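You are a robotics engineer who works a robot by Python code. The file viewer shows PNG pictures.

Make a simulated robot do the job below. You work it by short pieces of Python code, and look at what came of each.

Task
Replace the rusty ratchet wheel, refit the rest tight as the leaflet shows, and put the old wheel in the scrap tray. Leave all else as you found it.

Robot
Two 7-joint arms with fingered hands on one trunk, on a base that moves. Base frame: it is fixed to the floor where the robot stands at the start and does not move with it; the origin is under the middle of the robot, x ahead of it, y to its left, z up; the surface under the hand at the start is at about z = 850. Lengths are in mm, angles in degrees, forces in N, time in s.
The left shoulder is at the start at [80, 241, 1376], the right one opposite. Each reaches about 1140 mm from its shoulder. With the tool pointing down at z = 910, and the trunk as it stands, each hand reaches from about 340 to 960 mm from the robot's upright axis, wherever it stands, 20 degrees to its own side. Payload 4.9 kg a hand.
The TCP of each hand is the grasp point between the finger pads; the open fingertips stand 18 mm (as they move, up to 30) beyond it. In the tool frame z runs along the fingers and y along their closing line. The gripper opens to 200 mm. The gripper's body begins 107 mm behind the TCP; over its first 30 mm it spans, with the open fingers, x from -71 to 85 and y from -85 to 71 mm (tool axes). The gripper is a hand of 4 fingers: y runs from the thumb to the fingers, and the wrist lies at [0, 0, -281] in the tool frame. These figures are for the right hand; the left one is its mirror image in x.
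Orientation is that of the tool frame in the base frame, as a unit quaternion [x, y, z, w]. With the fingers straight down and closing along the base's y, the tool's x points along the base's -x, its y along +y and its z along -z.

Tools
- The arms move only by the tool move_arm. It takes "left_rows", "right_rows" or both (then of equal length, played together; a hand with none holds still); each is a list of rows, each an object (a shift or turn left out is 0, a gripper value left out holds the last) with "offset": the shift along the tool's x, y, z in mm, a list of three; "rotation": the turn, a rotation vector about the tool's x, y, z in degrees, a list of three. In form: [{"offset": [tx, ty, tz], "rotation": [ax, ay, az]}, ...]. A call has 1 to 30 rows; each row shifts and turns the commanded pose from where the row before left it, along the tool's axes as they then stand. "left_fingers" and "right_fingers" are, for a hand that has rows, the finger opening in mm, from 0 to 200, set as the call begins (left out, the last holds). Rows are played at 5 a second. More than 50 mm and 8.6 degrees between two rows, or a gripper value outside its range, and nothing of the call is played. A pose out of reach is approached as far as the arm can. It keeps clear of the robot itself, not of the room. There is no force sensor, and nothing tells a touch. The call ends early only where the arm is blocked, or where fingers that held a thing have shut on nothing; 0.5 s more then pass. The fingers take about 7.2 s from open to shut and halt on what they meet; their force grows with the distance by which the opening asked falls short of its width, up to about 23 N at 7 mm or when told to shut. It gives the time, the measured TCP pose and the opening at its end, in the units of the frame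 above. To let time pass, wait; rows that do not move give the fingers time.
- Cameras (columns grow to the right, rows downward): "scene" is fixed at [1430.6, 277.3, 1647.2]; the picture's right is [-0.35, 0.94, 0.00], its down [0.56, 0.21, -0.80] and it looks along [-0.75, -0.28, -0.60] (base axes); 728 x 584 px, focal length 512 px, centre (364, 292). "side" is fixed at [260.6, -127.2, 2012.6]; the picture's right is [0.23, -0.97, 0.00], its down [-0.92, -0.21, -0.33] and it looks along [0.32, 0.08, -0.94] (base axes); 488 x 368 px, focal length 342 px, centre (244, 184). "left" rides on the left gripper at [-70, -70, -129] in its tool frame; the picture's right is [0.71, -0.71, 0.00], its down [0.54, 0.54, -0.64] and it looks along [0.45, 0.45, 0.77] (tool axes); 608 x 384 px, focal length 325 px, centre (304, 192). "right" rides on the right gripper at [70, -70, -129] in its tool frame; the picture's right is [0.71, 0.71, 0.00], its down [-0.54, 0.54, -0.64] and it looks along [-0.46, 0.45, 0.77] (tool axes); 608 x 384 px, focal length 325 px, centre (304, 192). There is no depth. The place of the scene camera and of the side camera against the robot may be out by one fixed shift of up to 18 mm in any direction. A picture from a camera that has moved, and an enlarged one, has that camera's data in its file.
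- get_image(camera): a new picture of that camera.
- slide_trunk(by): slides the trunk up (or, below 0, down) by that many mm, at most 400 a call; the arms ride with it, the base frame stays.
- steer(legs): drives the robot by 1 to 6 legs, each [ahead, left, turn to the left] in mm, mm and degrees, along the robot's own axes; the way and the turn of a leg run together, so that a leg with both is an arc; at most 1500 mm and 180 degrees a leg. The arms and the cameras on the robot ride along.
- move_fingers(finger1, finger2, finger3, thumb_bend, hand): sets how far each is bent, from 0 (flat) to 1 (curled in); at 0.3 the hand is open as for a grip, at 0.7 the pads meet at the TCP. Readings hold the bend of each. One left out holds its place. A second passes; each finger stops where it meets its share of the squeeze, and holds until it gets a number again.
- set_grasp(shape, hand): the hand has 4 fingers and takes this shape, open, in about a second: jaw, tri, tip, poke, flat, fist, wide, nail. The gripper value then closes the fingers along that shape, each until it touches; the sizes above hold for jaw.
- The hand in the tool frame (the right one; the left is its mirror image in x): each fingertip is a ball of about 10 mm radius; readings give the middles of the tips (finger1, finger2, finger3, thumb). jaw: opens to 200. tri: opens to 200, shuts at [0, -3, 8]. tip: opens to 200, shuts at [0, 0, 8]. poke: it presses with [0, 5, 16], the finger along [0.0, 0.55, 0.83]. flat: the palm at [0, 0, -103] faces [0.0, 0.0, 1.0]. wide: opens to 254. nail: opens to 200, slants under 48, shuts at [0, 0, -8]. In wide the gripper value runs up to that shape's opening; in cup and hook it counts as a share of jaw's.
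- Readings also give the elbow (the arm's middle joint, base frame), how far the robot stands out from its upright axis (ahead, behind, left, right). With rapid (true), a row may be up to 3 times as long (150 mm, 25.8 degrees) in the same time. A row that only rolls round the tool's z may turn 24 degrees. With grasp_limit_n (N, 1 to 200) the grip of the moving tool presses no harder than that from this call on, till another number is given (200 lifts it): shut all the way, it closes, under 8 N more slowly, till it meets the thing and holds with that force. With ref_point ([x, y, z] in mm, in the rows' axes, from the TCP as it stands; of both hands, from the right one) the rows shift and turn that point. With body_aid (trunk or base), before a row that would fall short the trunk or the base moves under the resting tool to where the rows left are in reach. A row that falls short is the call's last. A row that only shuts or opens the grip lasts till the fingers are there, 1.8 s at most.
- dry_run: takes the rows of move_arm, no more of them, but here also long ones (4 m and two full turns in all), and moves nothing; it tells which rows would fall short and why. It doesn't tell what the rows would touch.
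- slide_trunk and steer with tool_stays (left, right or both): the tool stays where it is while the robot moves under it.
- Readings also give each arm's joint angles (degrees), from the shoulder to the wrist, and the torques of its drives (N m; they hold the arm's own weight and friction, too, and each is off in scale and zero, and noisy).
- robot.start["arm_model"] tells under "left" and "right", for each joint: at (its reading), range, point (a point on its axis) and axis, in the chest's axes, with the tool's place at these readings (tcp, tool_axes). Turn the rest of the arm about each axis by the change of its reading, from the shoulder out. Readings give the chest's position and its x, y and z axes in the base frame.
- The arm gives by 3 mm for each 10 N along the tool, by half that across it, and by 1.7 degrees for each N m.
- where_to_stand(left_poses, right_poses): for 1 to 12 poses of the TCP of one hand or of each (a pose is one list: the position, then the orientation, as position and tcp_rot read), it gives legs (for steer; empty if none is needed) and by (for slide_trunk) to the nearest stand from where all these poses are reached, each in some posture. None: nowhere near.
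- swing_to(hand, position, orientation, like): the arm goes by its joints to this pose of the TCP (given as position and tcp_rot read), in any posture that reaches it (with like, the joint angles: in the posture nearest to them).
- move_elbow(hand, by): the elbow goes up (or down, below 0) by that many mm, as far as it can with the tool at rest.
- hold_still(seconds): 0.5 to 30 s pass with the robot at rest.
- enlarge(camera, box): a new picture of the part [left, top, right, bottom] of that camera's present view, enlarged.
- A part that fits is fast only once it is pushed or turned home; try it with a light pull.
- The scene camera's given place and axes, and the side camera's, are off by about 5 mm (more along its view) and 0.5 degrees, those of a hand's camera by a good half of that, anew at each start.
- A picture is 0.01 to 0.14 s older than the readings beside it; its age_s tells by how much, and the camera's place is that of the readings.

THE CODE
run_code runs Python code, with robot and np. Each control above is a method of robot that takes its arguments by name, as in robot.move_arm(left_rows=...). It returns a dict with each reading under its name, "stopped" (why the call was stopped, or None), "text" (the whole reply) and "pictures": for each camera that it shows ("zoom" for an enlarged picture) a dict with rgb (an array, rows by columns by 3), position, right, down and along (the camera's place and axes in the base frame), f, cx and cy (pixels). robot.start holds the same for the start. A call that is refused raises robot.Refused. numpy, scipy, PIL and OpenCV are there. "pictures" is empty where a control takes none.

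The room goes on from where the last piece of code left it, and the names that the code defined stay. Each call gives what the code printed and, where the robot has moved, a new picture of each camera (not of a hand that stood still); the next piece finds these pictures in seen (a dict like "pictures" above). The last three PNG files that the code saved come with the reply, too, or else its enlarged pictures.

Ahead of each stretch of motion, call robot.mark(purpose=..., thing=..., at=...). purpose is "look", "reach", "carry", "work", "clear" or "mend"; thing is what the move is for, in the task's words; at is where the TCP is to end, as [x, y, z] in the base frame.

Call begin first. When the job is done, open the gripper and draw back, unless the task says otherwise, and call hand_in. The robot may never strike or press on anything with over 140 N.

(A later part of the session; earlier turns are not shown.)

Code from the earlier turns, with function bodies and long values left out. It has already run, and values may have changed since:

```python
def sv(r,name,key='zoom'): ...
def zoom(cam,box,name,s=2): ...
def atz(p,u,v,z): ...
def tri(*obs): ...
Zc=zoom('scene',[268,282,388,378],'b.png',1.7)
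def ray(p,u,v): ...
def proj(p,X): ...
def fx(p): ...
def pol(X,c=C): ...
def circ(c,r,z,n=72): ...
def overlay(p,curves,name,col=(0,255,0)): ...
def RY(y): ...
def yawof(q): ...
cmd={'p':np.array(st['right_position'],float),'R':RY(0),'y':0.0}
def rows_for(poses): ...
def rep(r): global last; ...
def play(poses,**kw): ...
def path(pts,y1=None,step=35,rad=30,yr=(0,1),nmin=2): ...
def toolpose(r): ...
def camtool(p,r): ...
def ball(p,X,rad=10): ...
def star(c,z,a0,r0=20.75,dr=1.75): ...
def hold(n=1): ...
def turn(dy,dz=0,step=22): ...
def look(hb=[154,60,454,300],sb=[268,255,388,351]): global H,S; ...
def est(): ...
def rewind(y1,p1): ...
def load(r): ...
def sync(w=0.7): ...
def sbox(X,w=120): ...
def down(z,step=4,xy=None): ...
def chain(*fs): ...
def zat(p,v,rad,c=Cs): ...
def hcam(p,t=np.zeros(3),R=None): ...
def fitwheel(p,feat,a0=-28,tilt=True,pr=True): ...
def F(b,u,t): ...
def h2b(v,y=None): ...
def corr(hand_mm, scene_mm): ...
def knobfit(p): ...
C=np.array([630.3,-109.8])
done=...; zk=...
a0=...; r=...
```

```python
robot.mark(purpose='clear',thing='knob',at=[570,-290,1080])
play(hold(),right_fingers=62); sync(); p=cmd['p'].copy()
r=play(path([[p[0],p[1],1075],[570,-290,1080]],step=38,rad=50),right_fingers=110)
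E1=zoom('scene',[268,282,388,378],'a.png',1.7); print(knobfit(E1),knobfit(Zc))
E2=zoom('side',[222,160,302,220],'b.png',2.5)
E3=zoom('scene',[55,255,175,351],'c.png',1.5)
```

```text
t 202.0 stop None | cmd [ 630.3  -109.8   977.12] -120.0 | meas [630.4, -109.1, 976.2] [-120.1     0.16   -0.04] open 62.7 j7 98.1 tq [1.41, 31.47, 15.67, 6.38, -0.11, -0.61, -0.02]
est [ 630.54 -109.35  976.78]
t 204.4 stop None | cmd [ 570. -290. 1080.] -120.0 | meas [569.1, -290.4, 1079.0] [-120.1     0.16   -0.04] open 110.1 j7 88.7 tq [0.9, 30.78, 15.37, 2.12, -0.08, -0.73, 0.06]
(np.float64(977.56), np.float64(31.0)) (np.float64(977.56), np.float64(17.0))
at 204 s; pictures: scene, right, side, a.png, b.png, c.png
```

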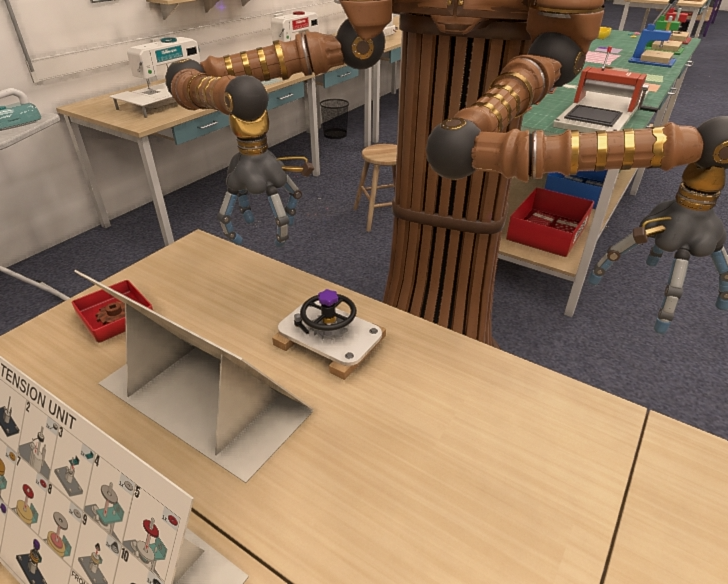

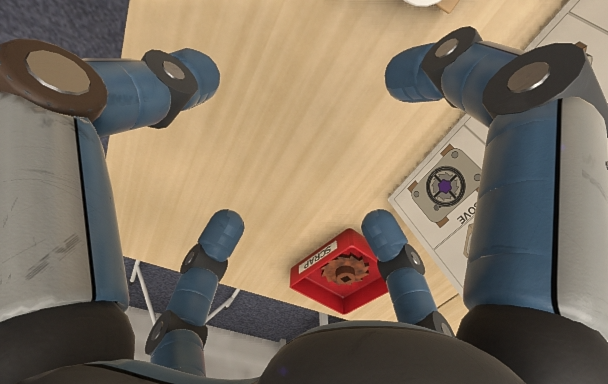

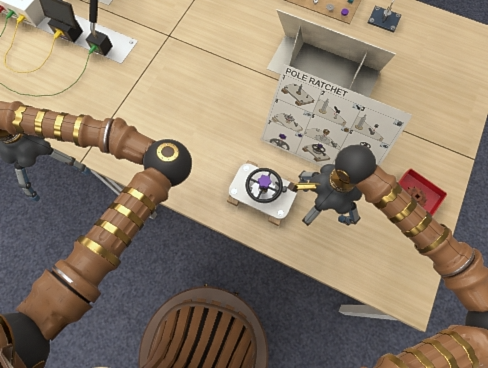

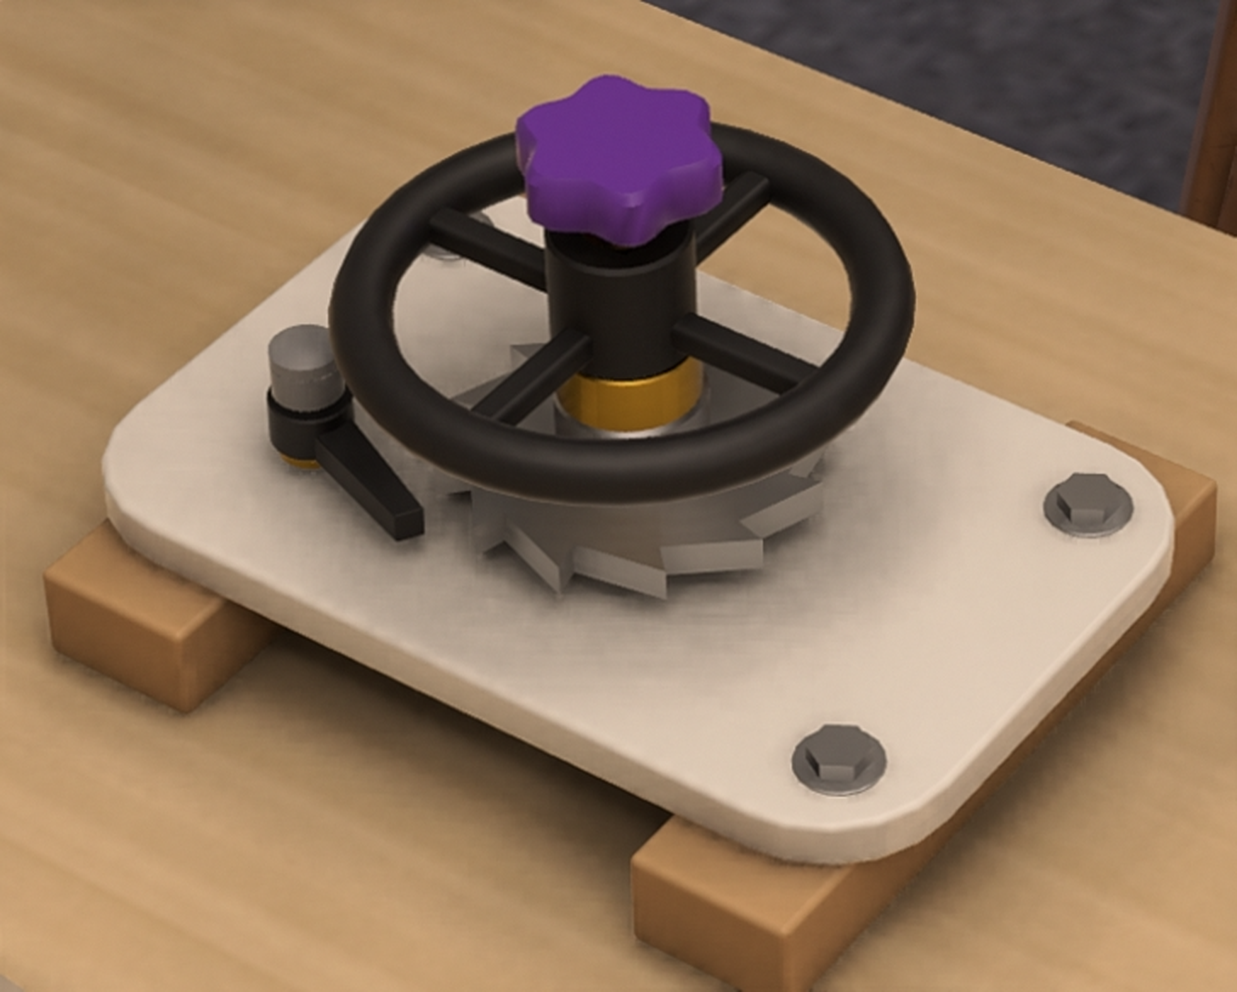

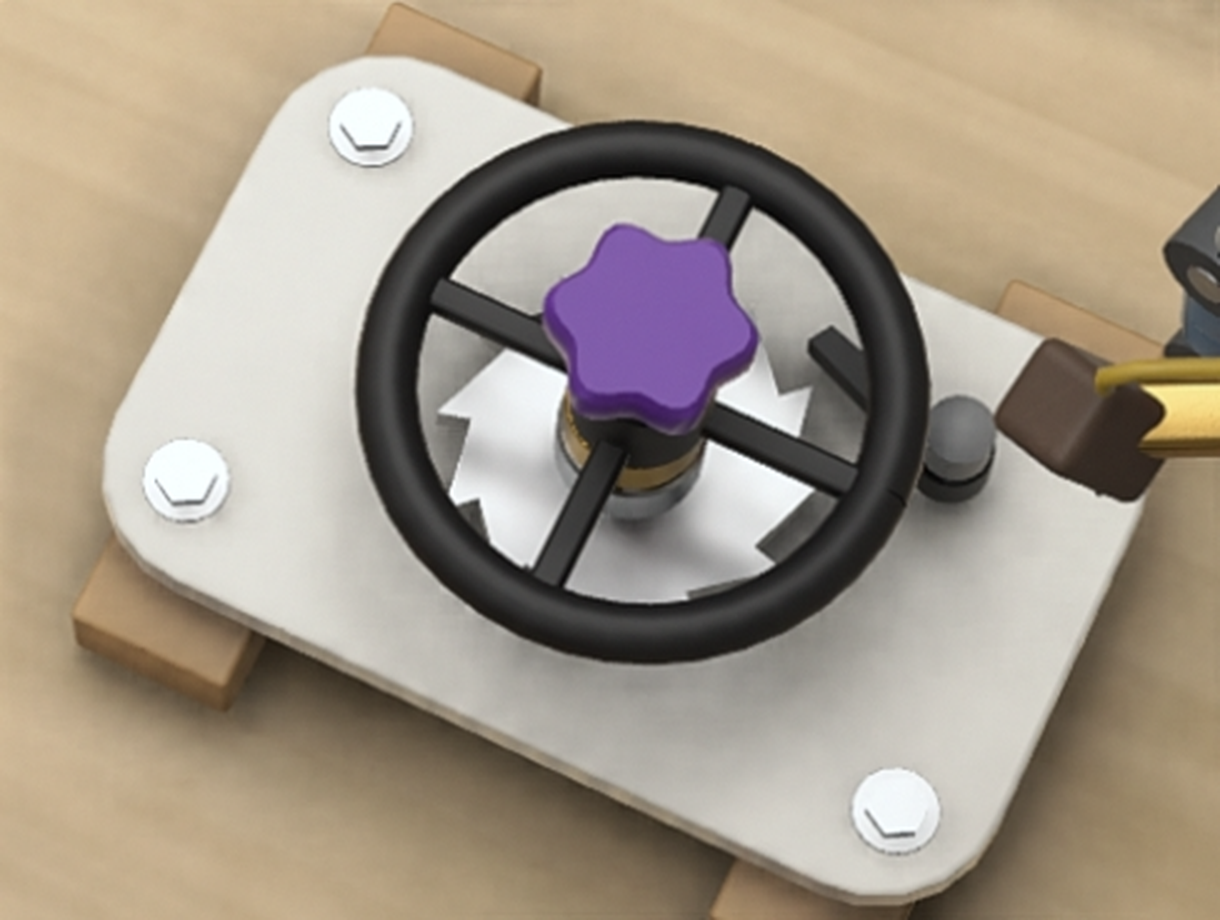

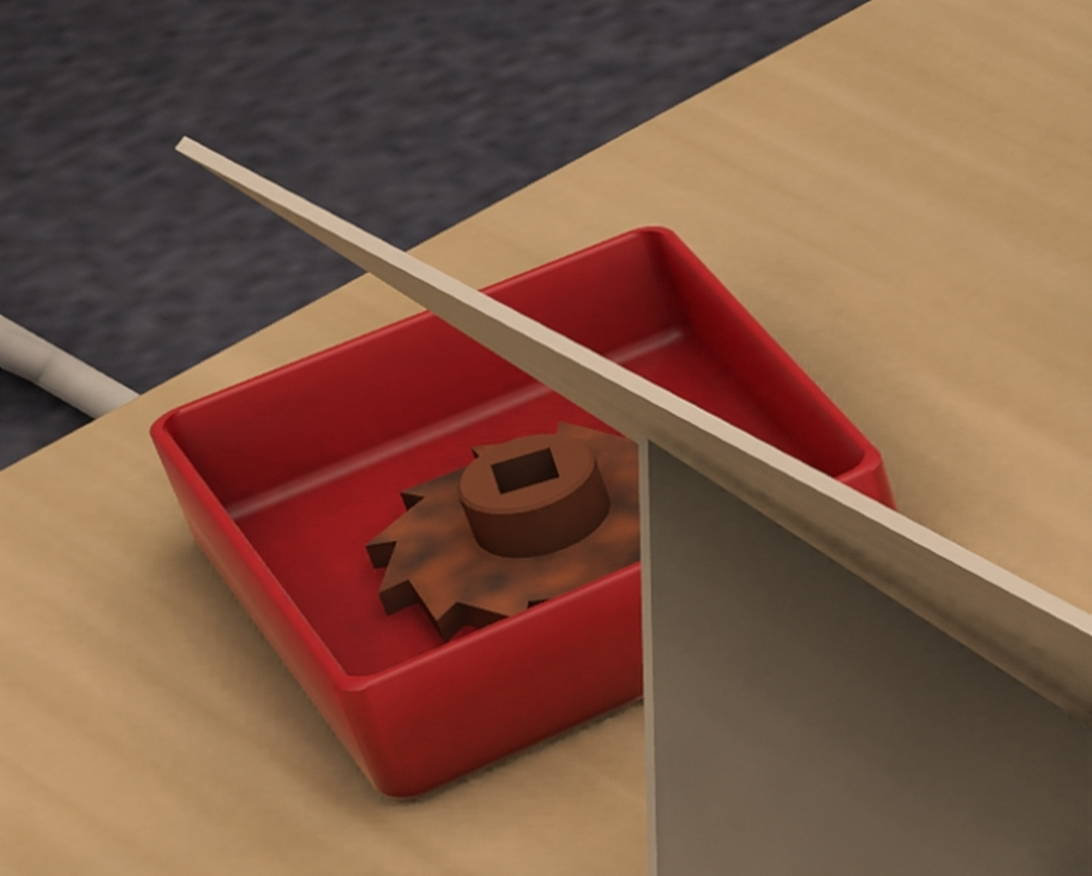

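Request:
hand_in()

```text
Handed in.
```

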